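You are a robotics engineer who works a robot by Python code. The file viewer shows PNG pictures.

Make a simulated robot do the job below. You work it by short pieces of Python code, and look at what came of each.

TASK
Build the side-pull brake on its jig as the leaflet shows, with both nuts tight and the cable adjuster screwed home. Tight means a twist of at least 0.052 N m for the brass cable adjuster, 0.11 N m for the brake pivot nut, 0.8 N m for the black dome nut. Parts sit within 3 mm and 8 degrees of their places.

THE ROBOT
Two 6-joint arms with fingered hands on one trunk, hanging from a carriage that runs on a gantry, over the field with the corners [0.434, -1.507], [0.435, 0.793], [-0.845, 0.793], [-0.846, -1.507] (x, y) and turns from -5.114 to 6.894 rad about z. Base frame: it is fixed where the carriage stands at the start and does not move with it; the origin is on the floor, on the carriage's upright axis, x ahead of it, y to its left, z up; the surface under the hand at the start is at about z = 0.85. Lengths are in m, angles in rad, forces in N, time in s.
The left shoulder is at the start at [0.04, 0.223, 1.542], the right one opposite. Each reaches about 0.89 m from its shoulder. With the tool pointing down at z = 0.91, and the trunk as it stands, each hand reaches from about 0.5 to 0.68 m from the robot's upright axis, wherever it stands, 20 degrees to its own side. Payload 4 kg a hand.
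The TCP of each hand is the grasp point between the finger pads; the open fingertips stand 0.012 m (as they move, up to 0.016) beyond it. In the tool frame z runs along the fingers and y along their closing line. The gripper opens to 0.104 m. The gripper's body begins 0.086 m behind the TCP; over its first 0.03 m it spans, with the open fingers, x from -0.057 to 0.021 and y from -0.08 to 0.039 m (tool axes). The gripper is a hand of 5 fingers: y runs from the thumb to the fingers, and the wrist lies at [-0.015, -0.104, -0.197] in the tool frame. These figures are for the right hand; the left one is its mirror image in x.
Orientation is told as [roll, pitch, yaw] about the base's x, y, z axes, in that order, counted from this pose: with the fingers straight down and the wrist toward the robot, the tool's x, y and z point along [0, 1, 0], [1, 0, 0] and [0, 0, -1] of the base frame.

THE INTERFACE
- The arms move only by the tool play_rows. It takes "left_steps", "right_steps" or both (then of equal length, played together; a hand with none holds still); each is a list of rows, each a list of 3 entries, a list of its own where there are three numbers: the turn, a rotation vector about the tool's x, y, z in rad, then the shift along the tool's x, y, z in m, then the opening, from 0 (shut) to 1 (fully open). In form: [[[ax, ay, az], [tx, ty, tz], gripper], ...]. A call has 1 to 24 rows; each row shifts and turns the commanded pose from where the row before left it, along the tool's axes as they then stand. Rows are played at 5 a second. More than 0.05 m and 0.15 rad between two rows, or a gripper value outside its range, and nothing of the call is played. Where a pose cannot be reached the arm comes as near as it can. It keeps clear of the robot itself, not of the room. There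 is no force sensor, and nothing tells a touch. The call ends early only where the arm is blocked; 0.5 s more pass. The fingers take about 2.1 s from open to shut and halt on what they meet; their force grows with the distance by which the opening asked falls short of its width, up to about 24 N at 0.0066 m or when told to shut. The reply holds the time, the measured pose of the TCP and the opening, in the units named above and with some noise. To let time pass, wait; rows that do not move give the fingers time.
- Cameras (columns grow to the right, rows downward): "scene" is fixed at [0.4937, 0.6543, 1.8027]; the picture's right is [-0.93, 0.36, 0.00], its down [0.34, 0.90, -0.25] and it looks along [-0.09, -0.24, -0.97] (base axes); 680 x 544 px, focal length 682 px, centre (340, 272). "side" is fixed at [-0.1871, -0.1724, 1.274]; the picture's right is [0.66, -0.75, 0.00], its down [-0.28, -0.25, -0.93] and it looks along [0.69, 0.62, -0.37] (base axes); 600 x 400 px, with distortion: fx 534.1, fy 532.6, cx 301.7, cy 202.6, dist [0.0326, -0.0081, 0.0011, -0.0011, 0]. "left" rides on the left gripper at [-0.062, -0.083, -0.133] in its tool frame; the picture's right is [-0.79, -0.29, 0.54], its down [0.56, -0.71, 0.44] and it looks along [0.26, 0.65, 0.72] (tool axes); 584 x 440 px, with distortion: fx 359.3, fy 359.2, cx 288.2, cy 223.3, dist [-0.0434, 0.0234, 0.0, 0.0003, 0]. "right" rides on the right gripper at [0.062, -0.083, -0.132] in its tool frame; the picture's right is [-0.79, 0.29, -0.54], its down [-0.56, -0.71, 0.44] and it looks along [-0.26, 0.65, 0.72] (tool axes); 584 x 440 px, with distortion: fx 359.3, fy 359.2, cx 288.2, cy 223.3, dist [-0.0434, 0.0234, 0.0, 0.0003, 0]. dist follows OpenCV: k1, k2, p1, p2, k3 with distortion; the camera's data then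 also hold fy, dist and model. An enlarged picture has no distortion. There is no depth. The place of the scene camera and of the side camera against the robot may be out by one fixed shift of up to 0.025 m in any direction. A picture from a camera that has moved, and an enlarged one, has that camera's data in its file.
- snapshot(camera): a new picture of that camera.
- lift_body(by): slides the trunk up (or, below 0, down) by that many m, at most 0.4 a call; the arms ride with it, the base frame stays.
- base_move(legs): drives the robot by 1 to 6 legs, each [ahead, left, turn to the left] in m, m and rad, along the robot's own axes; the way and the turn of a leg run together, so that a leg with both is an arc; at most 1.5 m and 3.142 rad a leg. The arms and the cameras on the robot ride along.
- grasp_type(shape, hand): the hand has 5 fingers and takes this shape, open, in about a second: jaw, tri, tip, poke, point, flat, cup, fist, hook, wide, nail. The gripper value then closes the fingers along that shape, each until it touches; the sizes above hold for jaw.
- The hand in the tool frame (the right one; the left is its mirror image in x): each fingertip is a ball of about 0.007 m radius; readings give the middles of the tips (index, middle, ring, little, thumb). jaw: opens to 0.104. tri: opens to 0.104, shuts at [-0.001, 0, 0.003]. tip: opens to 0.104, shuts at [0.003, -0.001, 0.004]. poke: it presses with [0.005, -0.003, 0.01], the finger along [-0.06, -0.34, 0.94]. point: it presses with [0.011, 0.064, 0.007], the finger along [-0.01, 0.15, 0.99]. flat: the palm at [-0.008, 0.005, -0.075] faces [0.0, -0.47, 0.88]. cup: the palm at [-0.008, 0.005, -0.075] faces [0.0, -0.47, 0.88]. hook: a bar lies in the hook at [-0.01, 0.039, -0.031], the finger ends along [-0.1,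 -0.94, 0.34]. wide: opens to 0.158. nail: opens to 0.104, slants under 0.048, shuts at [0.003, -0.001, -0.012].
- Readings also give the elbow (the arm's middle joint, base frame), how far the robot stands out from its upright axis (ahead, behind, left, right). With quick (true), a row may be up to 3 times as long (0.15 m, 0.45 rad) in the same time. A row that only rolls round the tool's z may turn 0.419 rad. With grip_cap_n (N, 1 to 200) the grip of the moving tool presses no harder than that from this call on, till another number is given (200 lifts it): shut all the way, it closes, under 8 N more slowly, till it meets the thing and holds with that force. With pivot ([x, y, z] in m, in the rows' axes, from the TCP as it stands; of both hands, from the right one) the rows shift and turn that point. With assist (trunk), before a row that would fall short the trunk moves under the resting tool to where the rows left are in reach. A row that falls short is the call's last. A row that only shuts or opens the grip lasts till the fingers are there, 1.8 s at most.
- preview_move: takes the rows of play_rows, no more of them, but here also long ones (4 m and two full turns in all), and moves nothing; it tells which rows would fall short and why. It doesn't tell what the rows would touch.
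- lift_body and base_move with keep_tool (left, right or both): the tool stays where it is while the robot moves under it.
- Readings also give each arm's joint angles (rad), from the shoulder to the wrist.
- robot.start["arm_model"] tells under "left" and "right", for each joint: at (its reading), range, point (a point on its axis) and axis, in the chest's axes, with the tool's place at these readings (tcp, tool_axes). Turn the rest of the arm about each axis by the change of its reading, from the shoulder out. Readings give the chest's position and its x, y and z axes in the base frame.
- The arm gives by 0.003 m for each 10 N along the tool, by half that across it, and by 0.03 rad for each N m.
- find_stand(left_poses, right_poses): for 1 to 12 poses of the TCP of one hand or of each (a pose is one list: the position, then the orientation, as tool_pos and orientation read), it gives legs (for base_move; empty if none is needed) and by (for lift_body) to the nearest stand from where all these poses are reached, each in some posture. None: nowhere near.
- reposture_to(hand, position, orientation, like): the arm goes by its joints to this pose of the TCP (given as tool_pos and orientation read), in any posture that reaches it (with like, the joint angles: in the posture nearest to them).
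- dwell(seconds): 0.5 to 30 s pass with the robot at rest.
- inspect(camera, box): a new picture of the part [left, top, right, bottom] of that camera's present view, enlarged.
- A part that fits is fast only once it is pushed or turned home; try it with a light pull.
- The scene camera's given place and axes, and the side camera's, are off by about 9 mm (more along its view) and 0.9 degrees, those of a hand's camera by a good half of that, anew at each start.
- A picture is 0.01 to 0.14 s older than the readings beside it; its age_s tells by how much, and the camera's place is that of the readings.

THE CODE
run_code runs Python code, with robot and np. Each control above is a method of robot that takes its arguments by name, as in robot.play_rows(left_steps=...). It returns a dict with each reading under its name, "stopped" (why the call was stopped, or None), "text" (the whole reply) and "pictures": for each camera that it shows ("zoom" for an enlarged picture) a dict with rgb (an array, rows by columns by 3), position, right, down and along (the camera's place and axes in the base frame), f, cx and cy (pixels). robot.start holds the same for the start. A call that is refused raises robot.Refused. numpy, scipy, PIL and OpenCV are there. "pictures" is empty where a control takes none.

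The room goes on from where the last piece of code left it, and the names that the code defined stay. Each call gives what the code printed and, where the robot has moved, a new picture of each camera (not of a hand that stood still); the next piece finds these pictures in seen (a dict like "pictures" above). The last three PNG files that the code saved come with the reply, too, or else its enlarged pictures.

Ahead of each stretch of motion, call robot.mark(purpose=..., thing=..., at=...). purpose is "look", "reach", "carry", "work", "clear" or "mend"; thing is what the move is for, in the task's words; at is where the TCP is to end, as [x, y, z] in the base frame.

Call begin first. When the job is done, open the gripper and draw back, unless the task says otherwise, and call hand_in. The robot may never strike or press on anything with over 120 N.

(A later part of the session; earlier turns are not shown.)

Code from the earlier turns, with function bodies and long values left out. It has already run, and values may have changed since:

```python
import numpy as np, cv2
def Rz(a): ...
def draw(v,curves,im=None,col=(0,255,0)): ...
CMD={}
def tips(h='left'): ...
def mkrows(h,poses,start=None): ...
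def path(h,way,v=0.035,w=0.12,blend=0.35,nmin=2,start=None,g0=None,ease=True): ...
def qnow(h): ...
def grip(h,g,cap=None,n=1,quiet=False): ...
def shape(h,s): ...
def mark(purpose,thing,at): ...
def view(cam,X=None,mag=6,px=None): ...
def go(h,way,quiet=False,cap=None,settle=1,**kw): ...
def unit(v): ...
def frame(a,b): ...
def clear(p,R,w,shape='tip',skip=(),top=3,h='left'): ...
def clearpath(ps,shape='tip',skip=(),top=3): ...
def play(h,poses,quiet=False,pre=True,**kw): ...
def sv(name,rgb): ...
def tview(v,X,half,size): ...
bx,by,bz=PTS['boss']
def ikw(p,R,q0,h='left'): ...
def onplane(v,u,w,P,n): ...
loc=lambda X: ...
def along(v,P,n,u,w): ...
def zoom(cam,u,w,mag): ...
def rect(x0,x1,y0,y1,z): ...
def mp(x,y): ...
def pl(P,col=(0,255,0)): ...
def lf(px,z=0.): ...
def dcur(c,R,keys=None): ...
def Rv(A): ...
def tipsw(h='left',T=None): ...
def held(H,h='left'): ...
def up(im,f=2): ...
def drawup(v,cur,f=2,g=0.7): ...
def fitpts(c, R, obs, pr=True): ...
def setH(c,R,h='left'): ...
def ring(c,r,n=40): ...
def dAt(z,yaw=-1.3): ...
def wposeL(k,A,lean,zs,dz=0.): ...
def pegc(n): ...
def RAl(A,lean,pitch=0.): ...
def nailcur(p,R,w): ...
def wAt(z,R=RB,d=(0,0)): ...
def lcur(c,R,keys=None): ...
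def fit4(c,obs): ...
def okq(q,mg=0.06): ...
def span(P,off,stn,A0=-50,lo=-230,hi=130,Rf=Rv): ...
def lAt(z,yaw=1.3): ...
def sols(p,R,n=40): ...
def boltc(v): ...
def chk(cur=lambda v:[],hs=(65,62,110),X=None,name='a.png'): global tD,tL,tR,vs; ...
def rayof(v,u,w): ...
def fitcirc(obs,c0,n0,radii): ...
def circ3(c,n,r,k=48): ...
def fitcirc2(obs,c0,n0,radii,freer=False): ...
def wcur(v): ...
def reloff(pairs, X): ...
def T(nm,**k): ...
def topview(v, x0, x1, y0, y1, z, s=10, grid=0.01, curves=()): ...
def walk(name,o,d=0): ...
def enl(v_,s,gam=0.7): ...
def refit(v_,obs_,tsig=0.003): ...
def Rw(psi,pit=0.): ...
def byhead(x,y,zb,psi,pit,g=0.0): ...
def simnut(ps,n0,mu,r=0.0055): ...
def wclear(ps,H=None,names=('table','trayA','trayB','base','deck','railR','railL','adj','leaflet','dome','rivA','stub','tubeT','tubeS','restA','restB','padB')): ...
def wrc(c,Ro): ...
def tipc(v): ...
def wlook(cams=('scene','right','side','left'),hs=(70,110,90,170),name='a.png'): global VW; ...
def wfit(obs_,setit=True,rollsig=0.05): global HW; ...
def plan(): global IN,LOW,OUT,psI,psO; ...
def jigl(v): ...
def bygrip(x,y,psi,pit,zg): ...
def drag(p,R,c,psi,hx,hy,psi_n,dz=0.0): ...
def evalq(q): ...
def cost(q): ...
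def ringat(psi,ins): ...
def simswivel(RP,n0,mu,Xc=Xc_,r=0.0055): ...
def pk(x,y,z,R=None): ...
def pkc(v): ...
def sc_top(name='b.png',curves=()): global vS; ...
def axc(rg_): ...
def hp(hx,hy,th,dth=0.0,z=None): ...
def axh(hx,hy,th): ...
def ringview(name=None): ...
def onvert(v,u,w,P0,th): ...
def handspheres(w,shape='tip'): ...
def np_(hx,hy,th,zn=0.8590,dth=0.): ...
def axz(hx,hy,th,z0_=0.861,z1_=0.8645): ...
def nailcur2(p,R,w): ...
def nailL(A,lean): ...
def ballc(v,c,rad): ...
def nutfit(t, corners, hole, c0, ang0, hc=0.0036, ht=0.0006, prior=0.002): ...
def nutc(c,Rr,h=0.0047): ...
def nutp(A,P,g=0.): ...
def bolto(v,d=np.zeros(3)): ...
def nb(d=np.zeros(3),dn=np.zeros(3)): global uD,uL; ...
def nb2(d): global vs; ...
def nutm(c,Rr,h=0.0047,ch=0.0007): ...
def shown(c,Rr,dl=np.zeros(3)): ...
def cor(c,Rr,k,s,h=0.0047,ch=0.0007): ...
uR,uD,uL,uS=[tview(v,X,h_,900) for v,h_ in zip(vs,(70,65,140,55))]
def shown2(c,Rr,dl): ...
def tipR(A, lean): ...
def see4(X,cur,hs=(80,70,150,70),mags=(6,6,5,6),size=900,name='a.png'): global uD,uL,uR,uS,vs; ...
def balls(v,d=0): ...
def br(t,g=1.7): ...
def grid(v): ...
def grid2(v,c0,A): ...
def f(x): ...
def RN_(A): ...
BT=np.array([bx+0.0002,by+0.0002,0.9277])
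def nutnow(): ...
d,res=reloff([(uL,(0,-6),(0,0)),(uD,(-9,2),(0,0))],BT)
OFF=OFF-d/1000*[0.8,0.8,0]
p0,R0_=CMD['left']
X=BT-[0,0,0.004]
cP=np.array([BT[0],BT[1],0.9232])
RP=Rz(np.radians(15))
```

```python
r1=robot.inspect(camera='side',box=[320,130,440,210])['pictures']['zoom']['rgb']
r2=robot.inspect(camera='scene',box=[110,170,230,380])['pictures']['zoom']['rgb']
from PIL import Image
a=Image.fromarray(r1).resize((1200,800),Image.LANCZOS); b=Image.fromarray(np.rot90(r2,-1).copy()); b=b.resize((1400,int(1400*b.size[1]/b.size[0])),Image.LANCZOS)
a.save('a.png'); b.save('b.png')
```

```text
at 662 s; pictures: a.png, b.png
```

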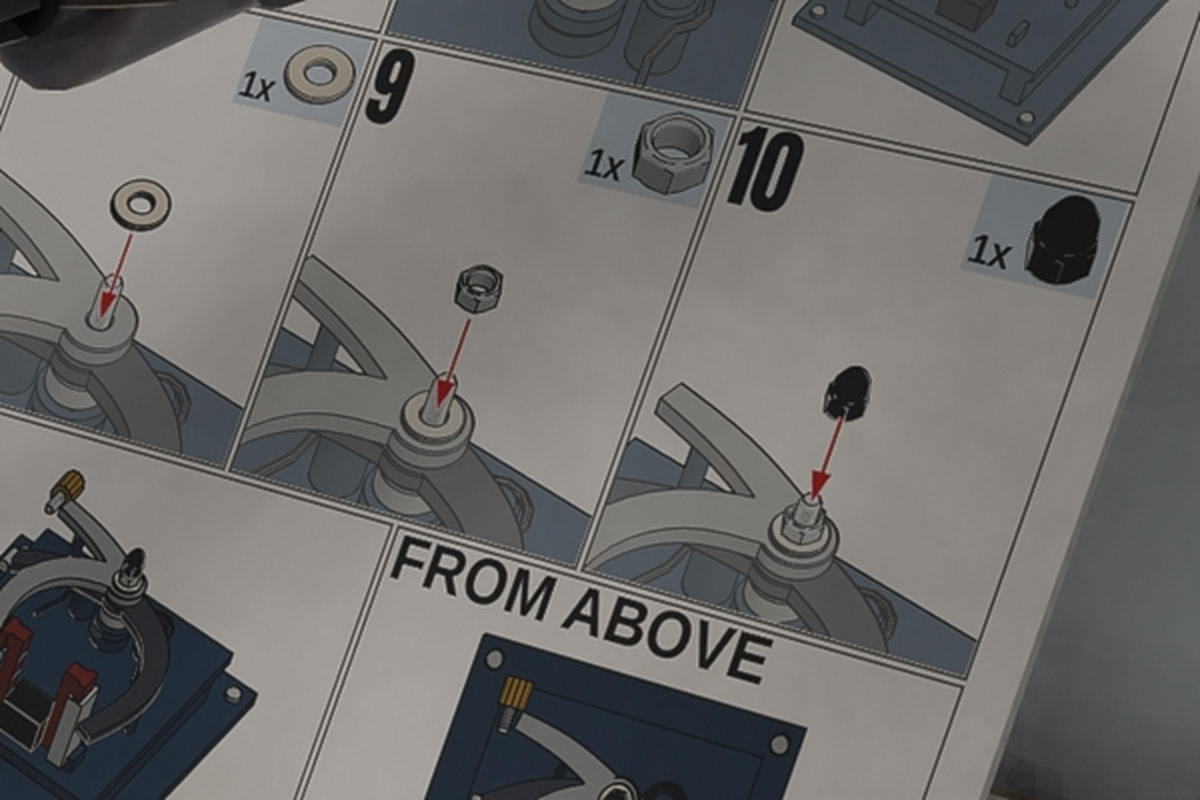

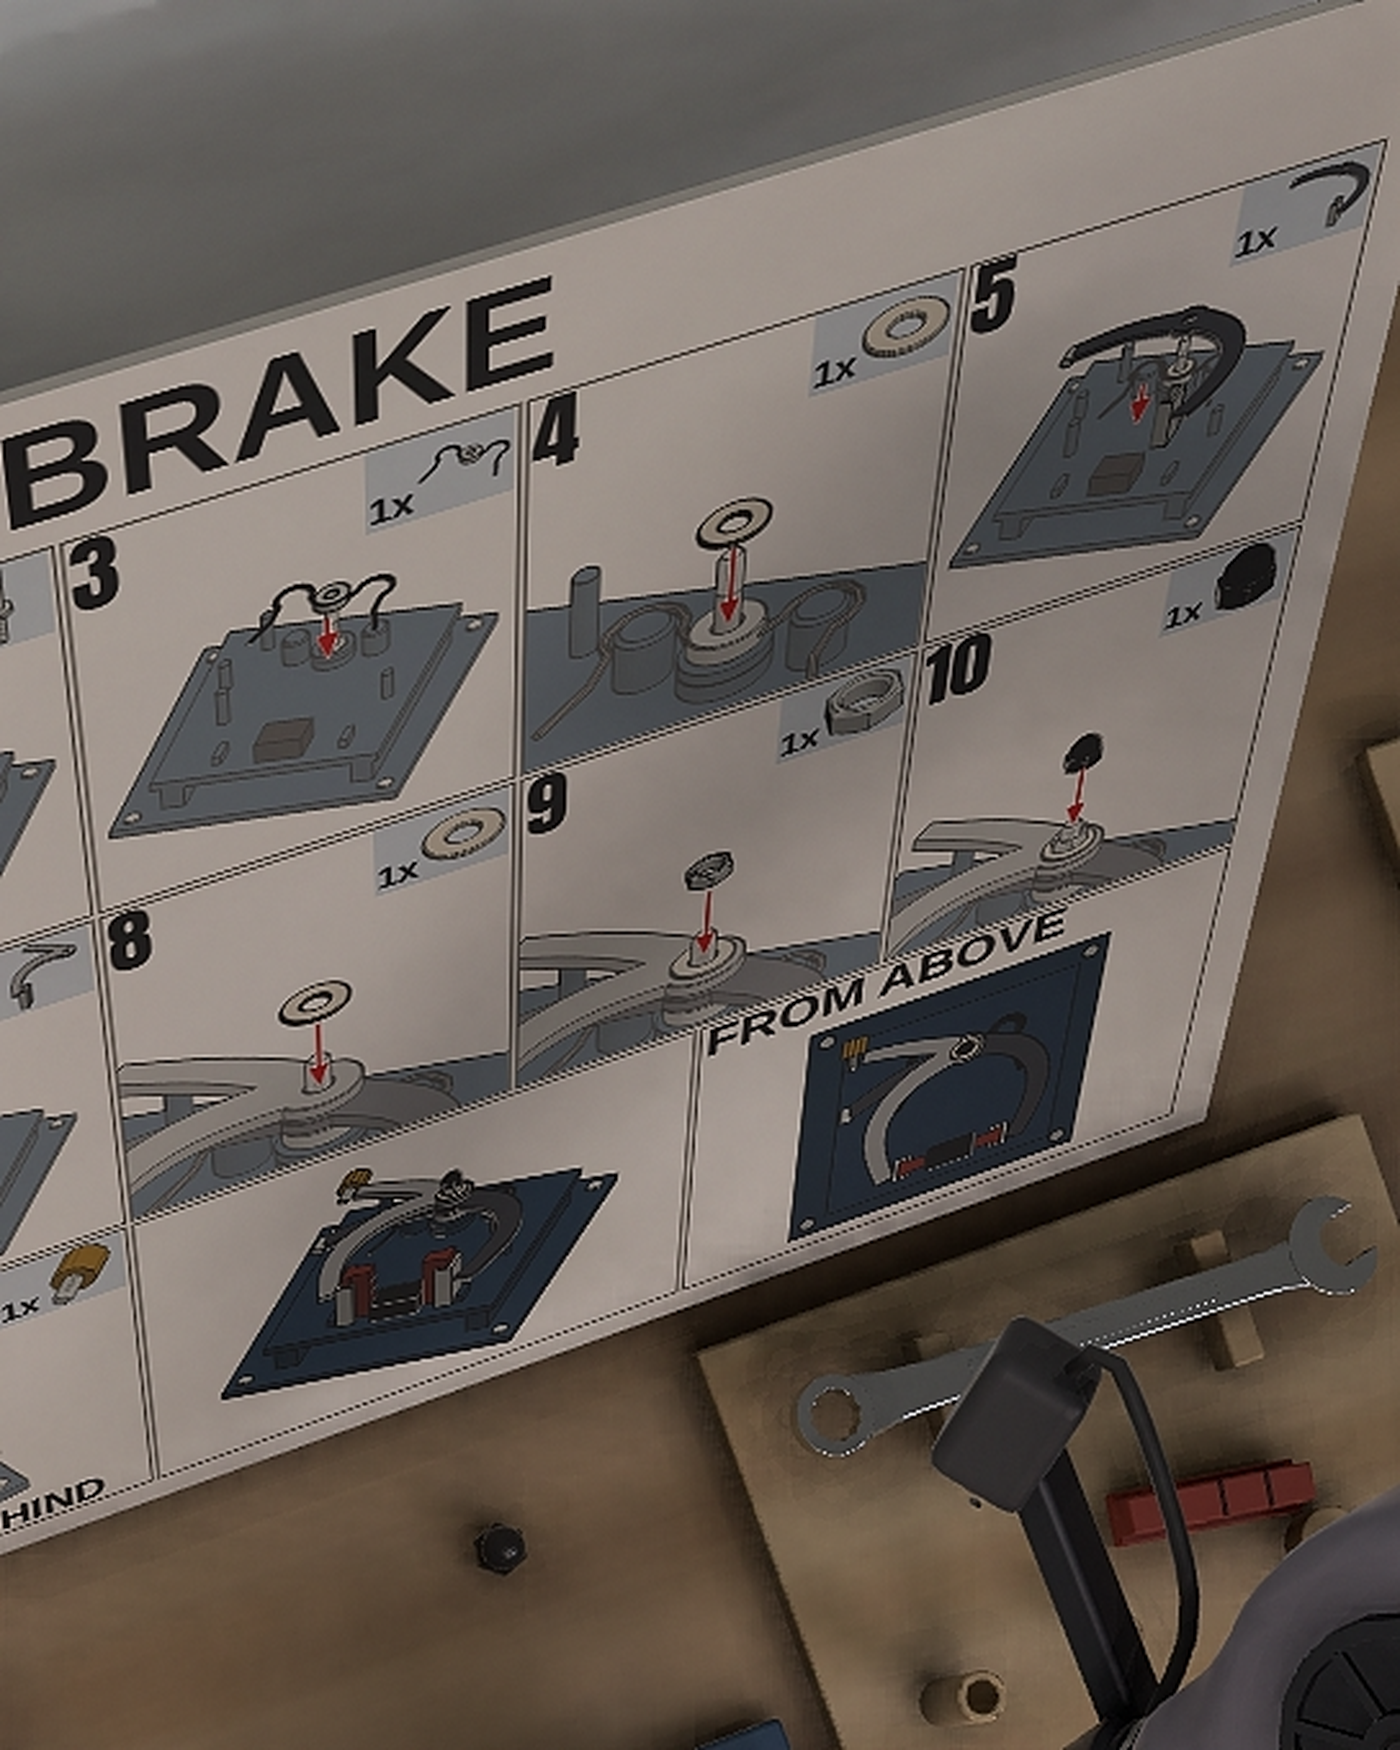

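```python
def rectc(x0,x1,y0,y1,z): return np.array([[x0,y0,z],[x1,y0,z],[x1,y1,z],[x0,y1,z],[x0,y0,z]])
def holders(name='a.png'):
    global vH,vHs
    X=np.array([0.317,by,0.91]); vH=view('scene',X,6); vHs=view('side',X,6)
    cur=[rectc(bx-0.0856,bx-0.0696,by+s*0.022,by+s*0.0308,0.9215) for s in (1,-1)]
    im=topview(vH,0.295,0.345,by-0.045,by+0.045,0.9215,13,curves=cur)
    t=tview(vHs,X,200,650); b=draw(br(t,1.3),cur+[rectc(bx-0.0856,bx-0.0696,by+s*0.022,by+s*0.0308,0.8845) for s in (1,-1)])
    sv(name,np.hstack([im[:650],b[:im.shape[0]]]))
holders()
```

```text
at 662 s; pictures: a.png
```

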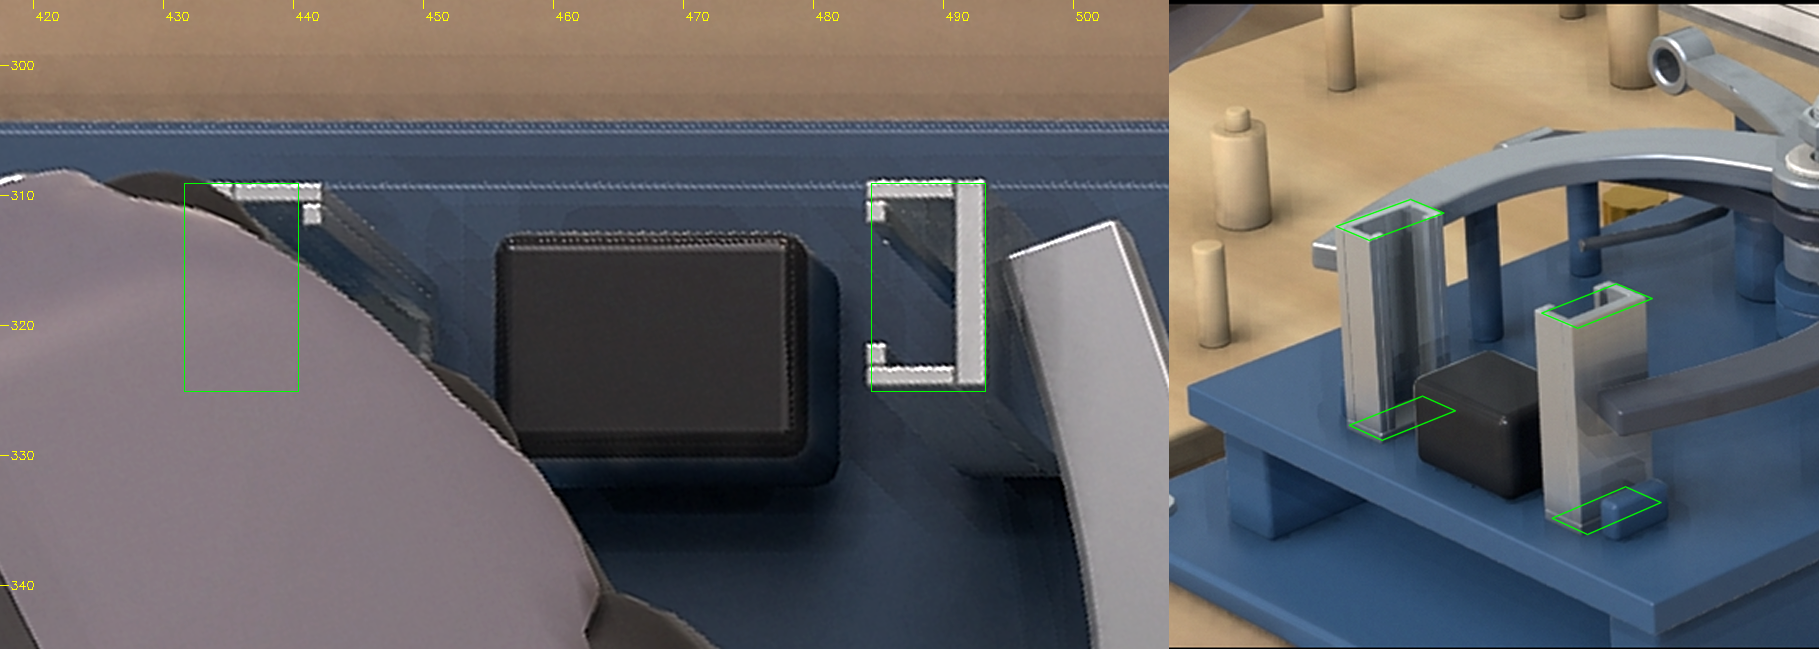

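```python
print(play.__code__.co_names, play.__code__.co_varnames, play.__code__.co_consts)
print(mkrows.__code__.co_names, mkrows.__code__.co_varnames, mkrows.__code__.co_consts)
TAh=unit(np.array([-0.0064,0.0212,0])); TP=np.array([-0.0034,-0.0013,0.003])
def tipV(A): return frame(np.array([np.cos(np.radians(A)),np.sin(np.radians(A)),0]),np.array([0,0,-1.]))@frame(TAh,np.array([0,0,1.])).T
OFF=np.array([0.0009,-0.0012,0.0016])
def tipp(A,z,g): R=tipV(A); return (np.array([BT[0],BT[1],z])+OFF-R@TP,R,g)
q=qnow('left')
for A in (115,110,105,100,50,0,-30,-60,-100,-120,-130,-135,-140):
    p,R,_=tipp(A,0.9245,0); q=ikw(p,R,q); print(A,q.round(2),okq(q),clear(p-OFF,R,0.02,'tip',skip=('bolt',),top=2))
pv=robot.preview_move(left_steps=[[[0,0,0.3],[0,0,0],1.0]]*3,pivot=[-0.0034,-0.0013,0])
print(pv['text'][:600])
```

```text
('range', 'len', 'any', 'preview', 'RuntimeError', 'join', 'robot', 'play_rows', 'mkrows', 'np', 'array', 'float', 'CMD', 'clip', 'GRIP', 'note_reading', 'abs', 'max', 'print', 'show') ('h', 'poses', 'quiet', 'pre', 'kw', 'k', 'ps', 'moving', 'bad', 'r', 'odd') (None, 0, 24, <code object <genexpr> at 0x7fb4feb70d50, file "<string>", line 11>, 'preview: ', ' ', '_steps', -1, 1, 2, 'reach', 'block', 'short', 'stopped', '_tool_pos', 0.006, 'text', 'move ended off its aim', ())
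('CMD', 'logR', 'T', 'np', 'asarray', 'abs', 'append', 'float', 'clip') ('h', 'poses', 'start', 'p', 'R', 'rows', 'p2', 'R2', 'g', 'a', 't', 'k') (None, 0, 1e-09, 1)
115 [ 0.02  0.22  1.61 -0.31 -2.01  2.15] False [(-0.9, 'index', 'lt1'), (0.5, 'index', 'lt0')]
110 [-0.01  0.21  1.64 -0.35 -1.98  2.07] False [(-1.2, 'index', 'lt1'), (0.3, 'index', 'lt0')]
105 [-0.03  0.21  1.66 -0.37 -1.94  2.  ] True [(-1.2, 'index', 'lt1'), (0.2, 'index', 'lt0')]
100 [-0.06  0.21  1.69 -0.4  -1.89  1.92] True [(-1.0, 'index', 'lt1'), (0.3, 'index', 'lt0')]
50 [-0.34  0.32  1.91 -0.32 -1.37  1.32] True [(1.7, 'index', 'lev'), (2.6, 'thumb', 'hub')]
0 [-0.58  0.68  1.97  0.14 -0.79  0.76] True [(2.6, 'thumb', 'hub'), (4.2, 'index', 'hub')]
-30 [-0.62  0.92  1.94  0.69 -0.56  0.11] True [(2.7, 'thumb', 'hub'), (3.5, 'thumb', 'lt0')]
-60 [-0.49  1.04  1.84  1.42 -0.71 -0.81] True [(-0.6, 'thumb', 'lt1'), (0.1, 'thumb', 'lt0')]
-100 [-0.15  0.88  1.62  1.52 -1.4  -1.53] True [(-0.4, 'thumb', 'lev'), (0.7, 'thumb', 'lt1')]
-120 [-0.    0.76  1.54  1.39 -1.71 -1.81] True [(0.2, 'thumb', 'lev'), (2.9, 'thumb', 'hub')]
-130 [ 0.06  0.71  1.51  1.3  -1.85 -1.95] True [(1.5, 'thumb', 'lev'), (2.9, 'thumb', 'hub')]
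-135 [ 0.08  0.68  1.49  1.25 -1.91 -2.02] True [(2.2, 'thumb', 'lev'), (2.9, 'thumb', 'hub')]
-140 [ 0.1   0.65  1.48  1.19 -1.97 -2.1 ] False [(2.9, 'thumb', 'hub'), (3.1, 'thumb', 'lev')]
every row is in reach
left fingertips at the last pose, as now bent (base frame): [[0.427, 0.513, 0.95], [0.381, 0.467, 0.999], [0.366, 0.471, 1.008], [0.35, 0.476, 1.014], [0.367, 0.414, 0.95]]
at 662 s; pictures: scene, side
```

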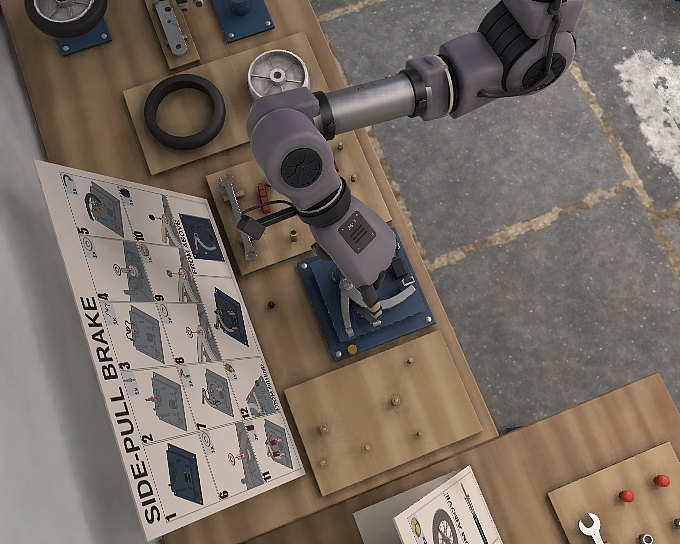

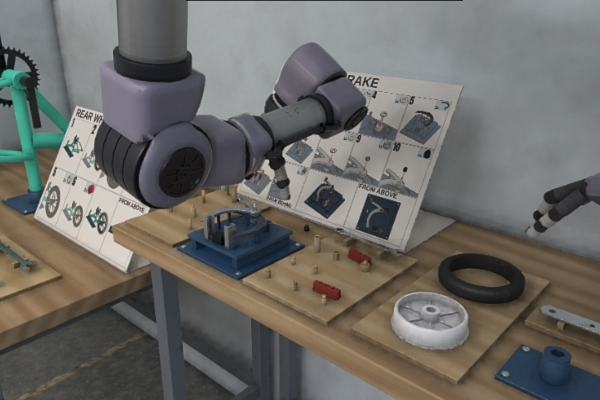

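```python
mark('reach','pivot nut',tipp(105,0.9250,0)[0])
way=[tipp(105,0.945,0.3),tipp(105,0.934,0.21),tipp(105,0.9250,0.21)]
ps=path('left',way,v=0.006,w=0.05); print(len(ps),[round(p[2],2) for p in ps]); print(clearpath(ps,'tip',skip=('bolt',)))
r=go('left',way,v=0.006,w=0.05)
r=grip('left',0.0,cap=8,n=2)
print(tips('left')[[0,4]])
see4(X,lambda v:bolto(v)+balls(v),hs=(80,75,170,90))
```

```text
13 [np.float64(0.97), np.float64(0.9), np.float64(0.81), np.float64(0.71), np.float64(0.62), np.float64(0.53), np.float64(0.44), np.float64(0.35), np.float64(0.28), np.float64(0.23), np.float64(0.21), np.float64(0.21), np.float64(0.21)]
[(0.9, 'index', 'lt1', 12), (1.9, 'index', 'lt0', 12), (3.6, 'index', 'lt2', 12)]
left302 t 665.6 cmd [0.3923 0.4607 0.9296] rpy [ -0.2   0.  121.9] w 0.0199 | read-cmd [-1.8  2.1 -1.6] fk-cmd [-0.7  1.1 -1.6] rot [ 2. -3.  2.] 
left303 t 667.4 cmd [0.3923 0.4607 0.9296] rpy [ -0.5   0.  121.8] w 0.0001 | read-cmd [0.9 3.9 3. ] fk-cmd [1.  1.  2.9] rot [ 5. -8.  0.] 
[[-0.0065  0.0068  0.0051]
 [ 0.0038 -0.012   0.0036]]
at 667 s; pictures: scene, left, side, a.png
```

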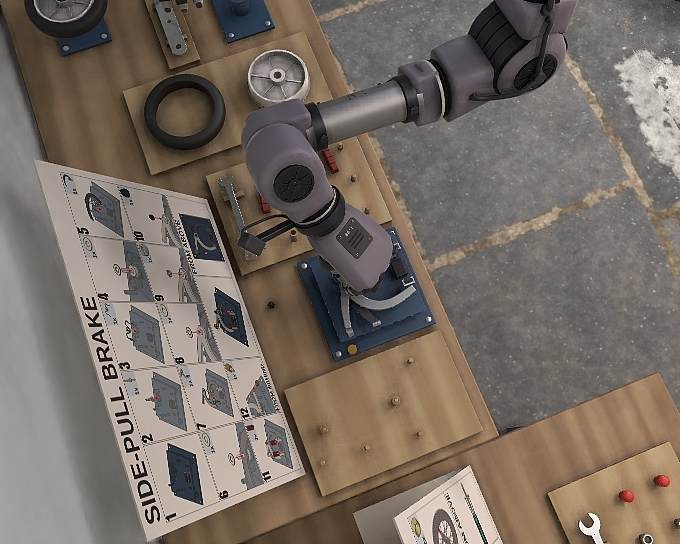

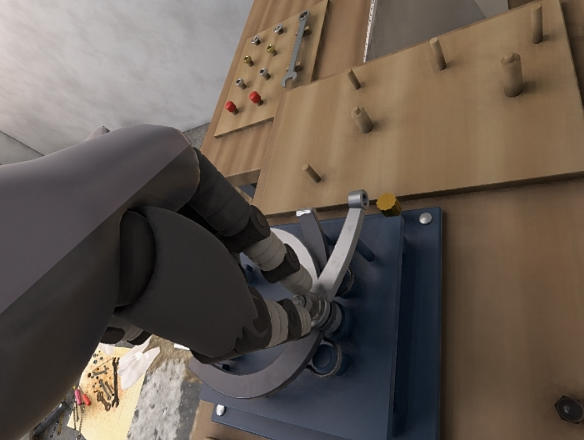

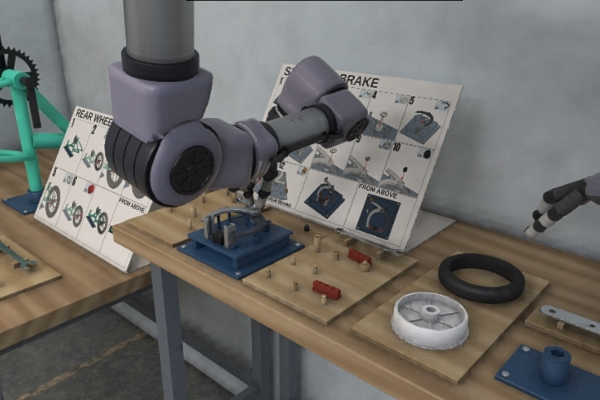

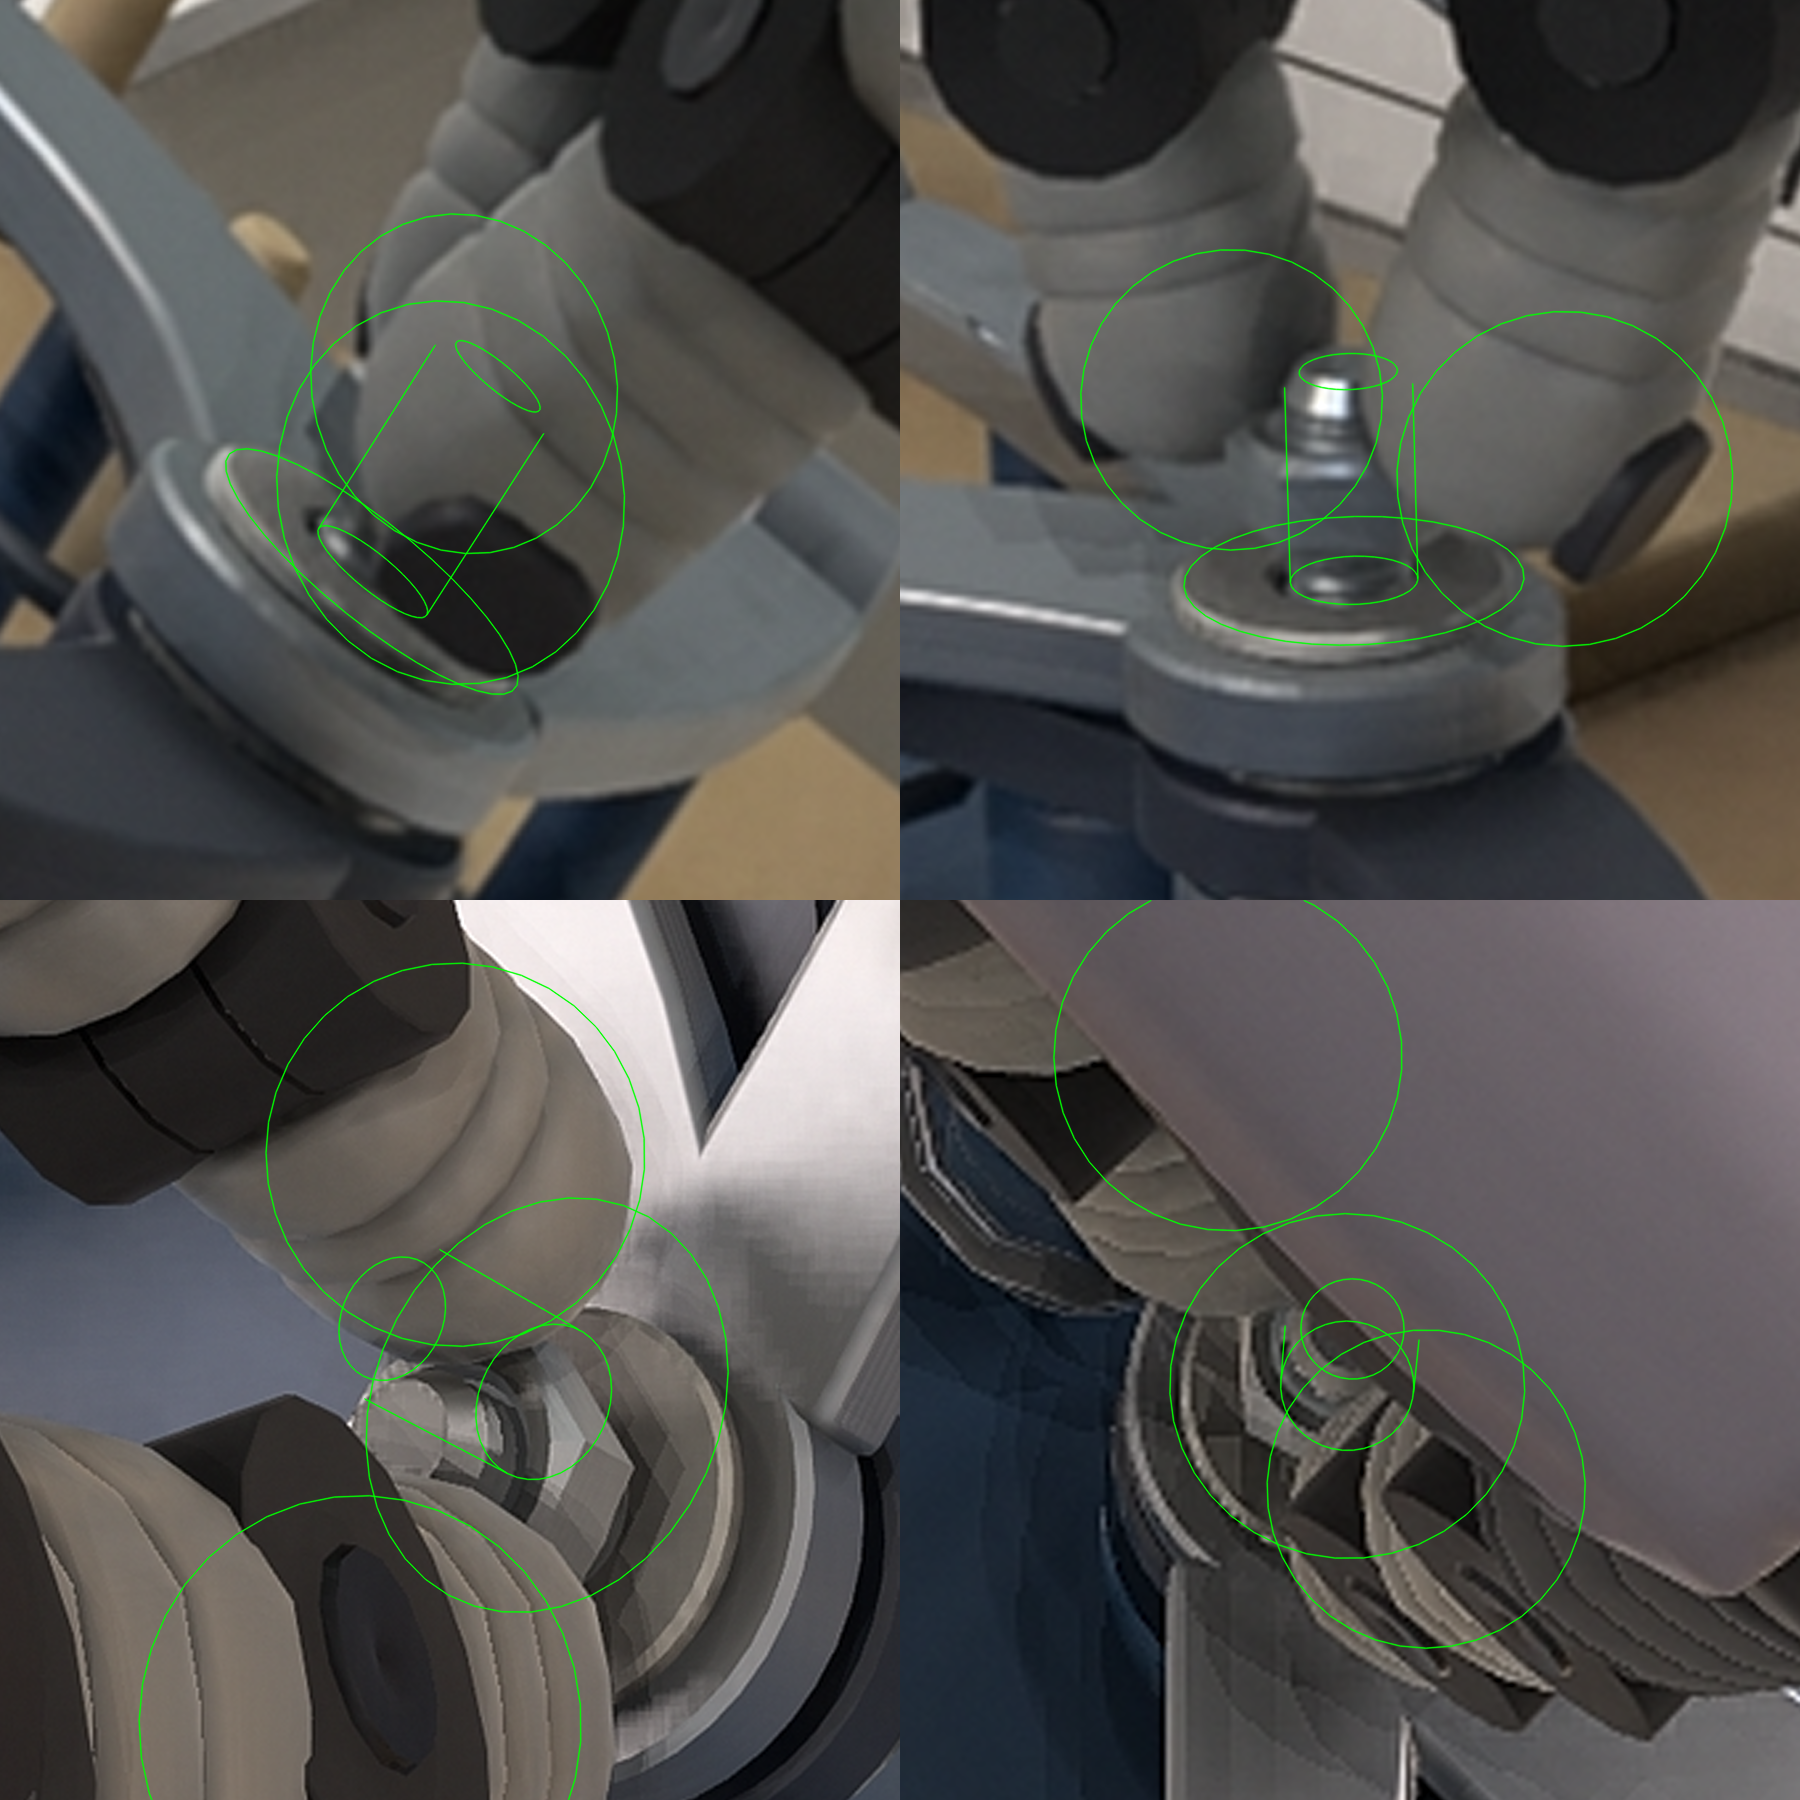

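```python
r=grip('left',0.065,cap=200,n=2)
print(tips('left')[[0,4]])
see4(X,lambda v:bolto(v)+balls(v),hs=(80,75,170,90))
```

```text
left304 t 673.1 cmd [0.3923 0.4607 0.9296] rpy [ -0.2   0.1 121.9] w 0.0006 | read-cmd [-0.7  1.2 -1.9] fk-cmd [-0.5  0.3 -1.2] rot [ 1. -3.  1.] 
[[-0.0056  0.0089  0.0059]
 [ 0.0002 -0.012   0.0025]]
at 675 s; pictures: scene, left, side, a.png
```

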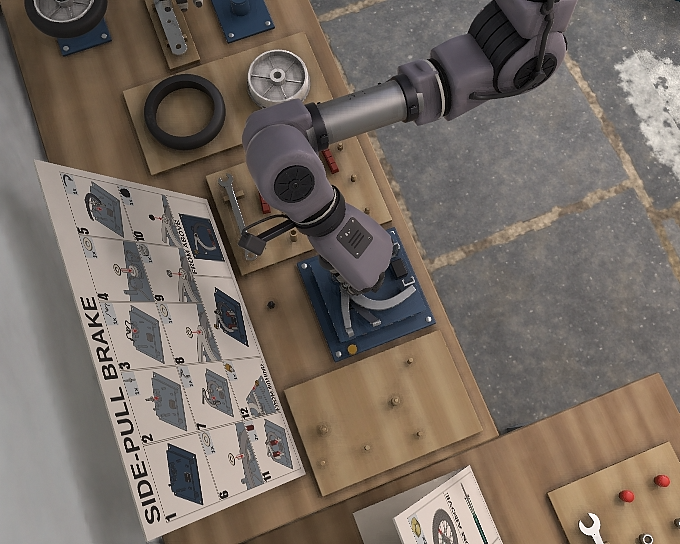

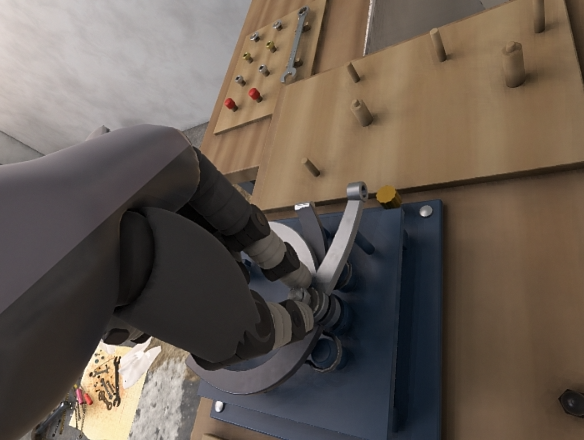

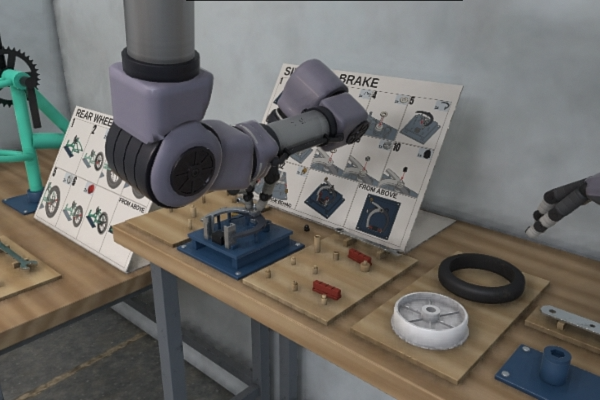

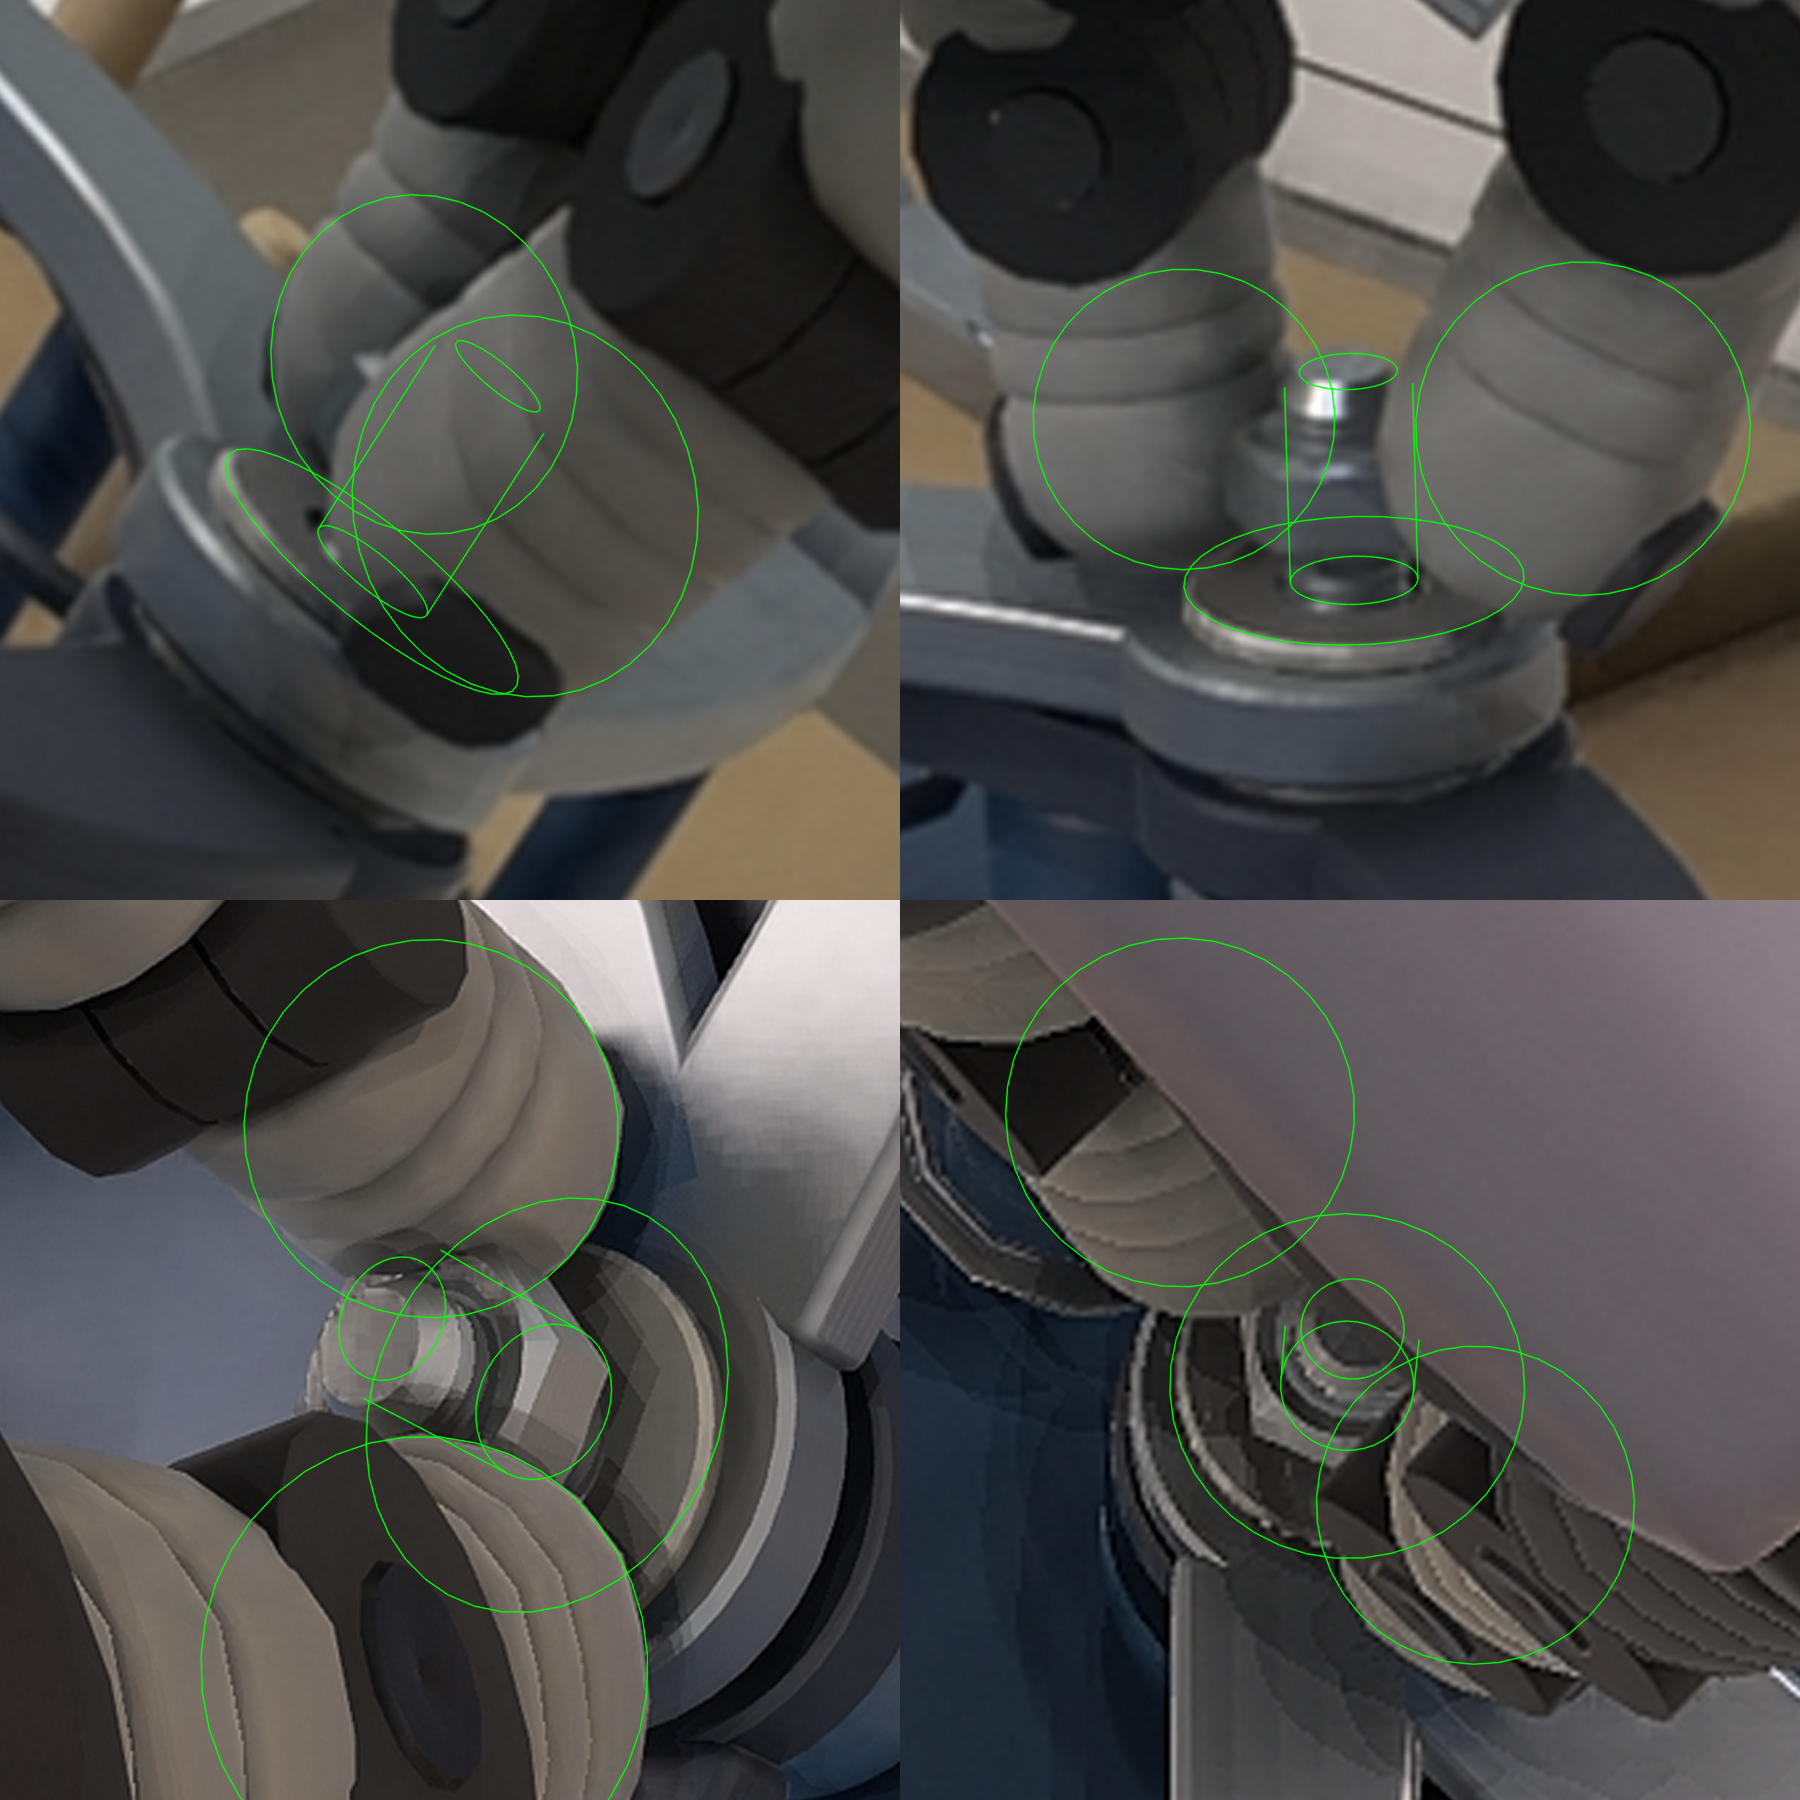

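```python
def arc(A0,A1,z0,z1,g0,g1=None,step=8.3,f=None):
    f=tipp if f is None else f; g1=g0 if g1 is None else g1
    n=int(np.ceil(abs(A1-A0)/step))+1
    k=np.minimum(np.minimum(np.arange(1,n+1),np.arange(n,0,-1))/2.,1); s=np.cumsum(k)/k.sum()
    return [f(A0+(A1-A0)*t,z0+(z1-z0)*t,g0+(g1-g0)*t) for t in s]
mark('work','pivot nut',tipp(-135,0.9247,0)[0])
ps=arc(105,-15,0.9250,0.9249,0.065); ps+=[ps[-1]]
r=play('left',ps)
print(tips('left')[[0,4]])
see4(X,lambda v:bolto(v)+nutm(cP-[0,0,0.0005],Rz(np.radians(20))),hs=(70,65,170,90))
```

```text
left305 t 680.8 cmd [0.397  0.4648 0.9295] rpy [ 0.1 -0.2  2.1] w 0.0001 | read-cmd [-0.   2.8 -0.9] fk-cmd [-0.6  1.9 -0.5] rot [ 2. -3.  5.] 
[[-0.0056  0.0089  0.0059]
 [ 0.0003 -0.0121  0.0028]]
at 682 s; pictures: scene, left, side, a.png
```

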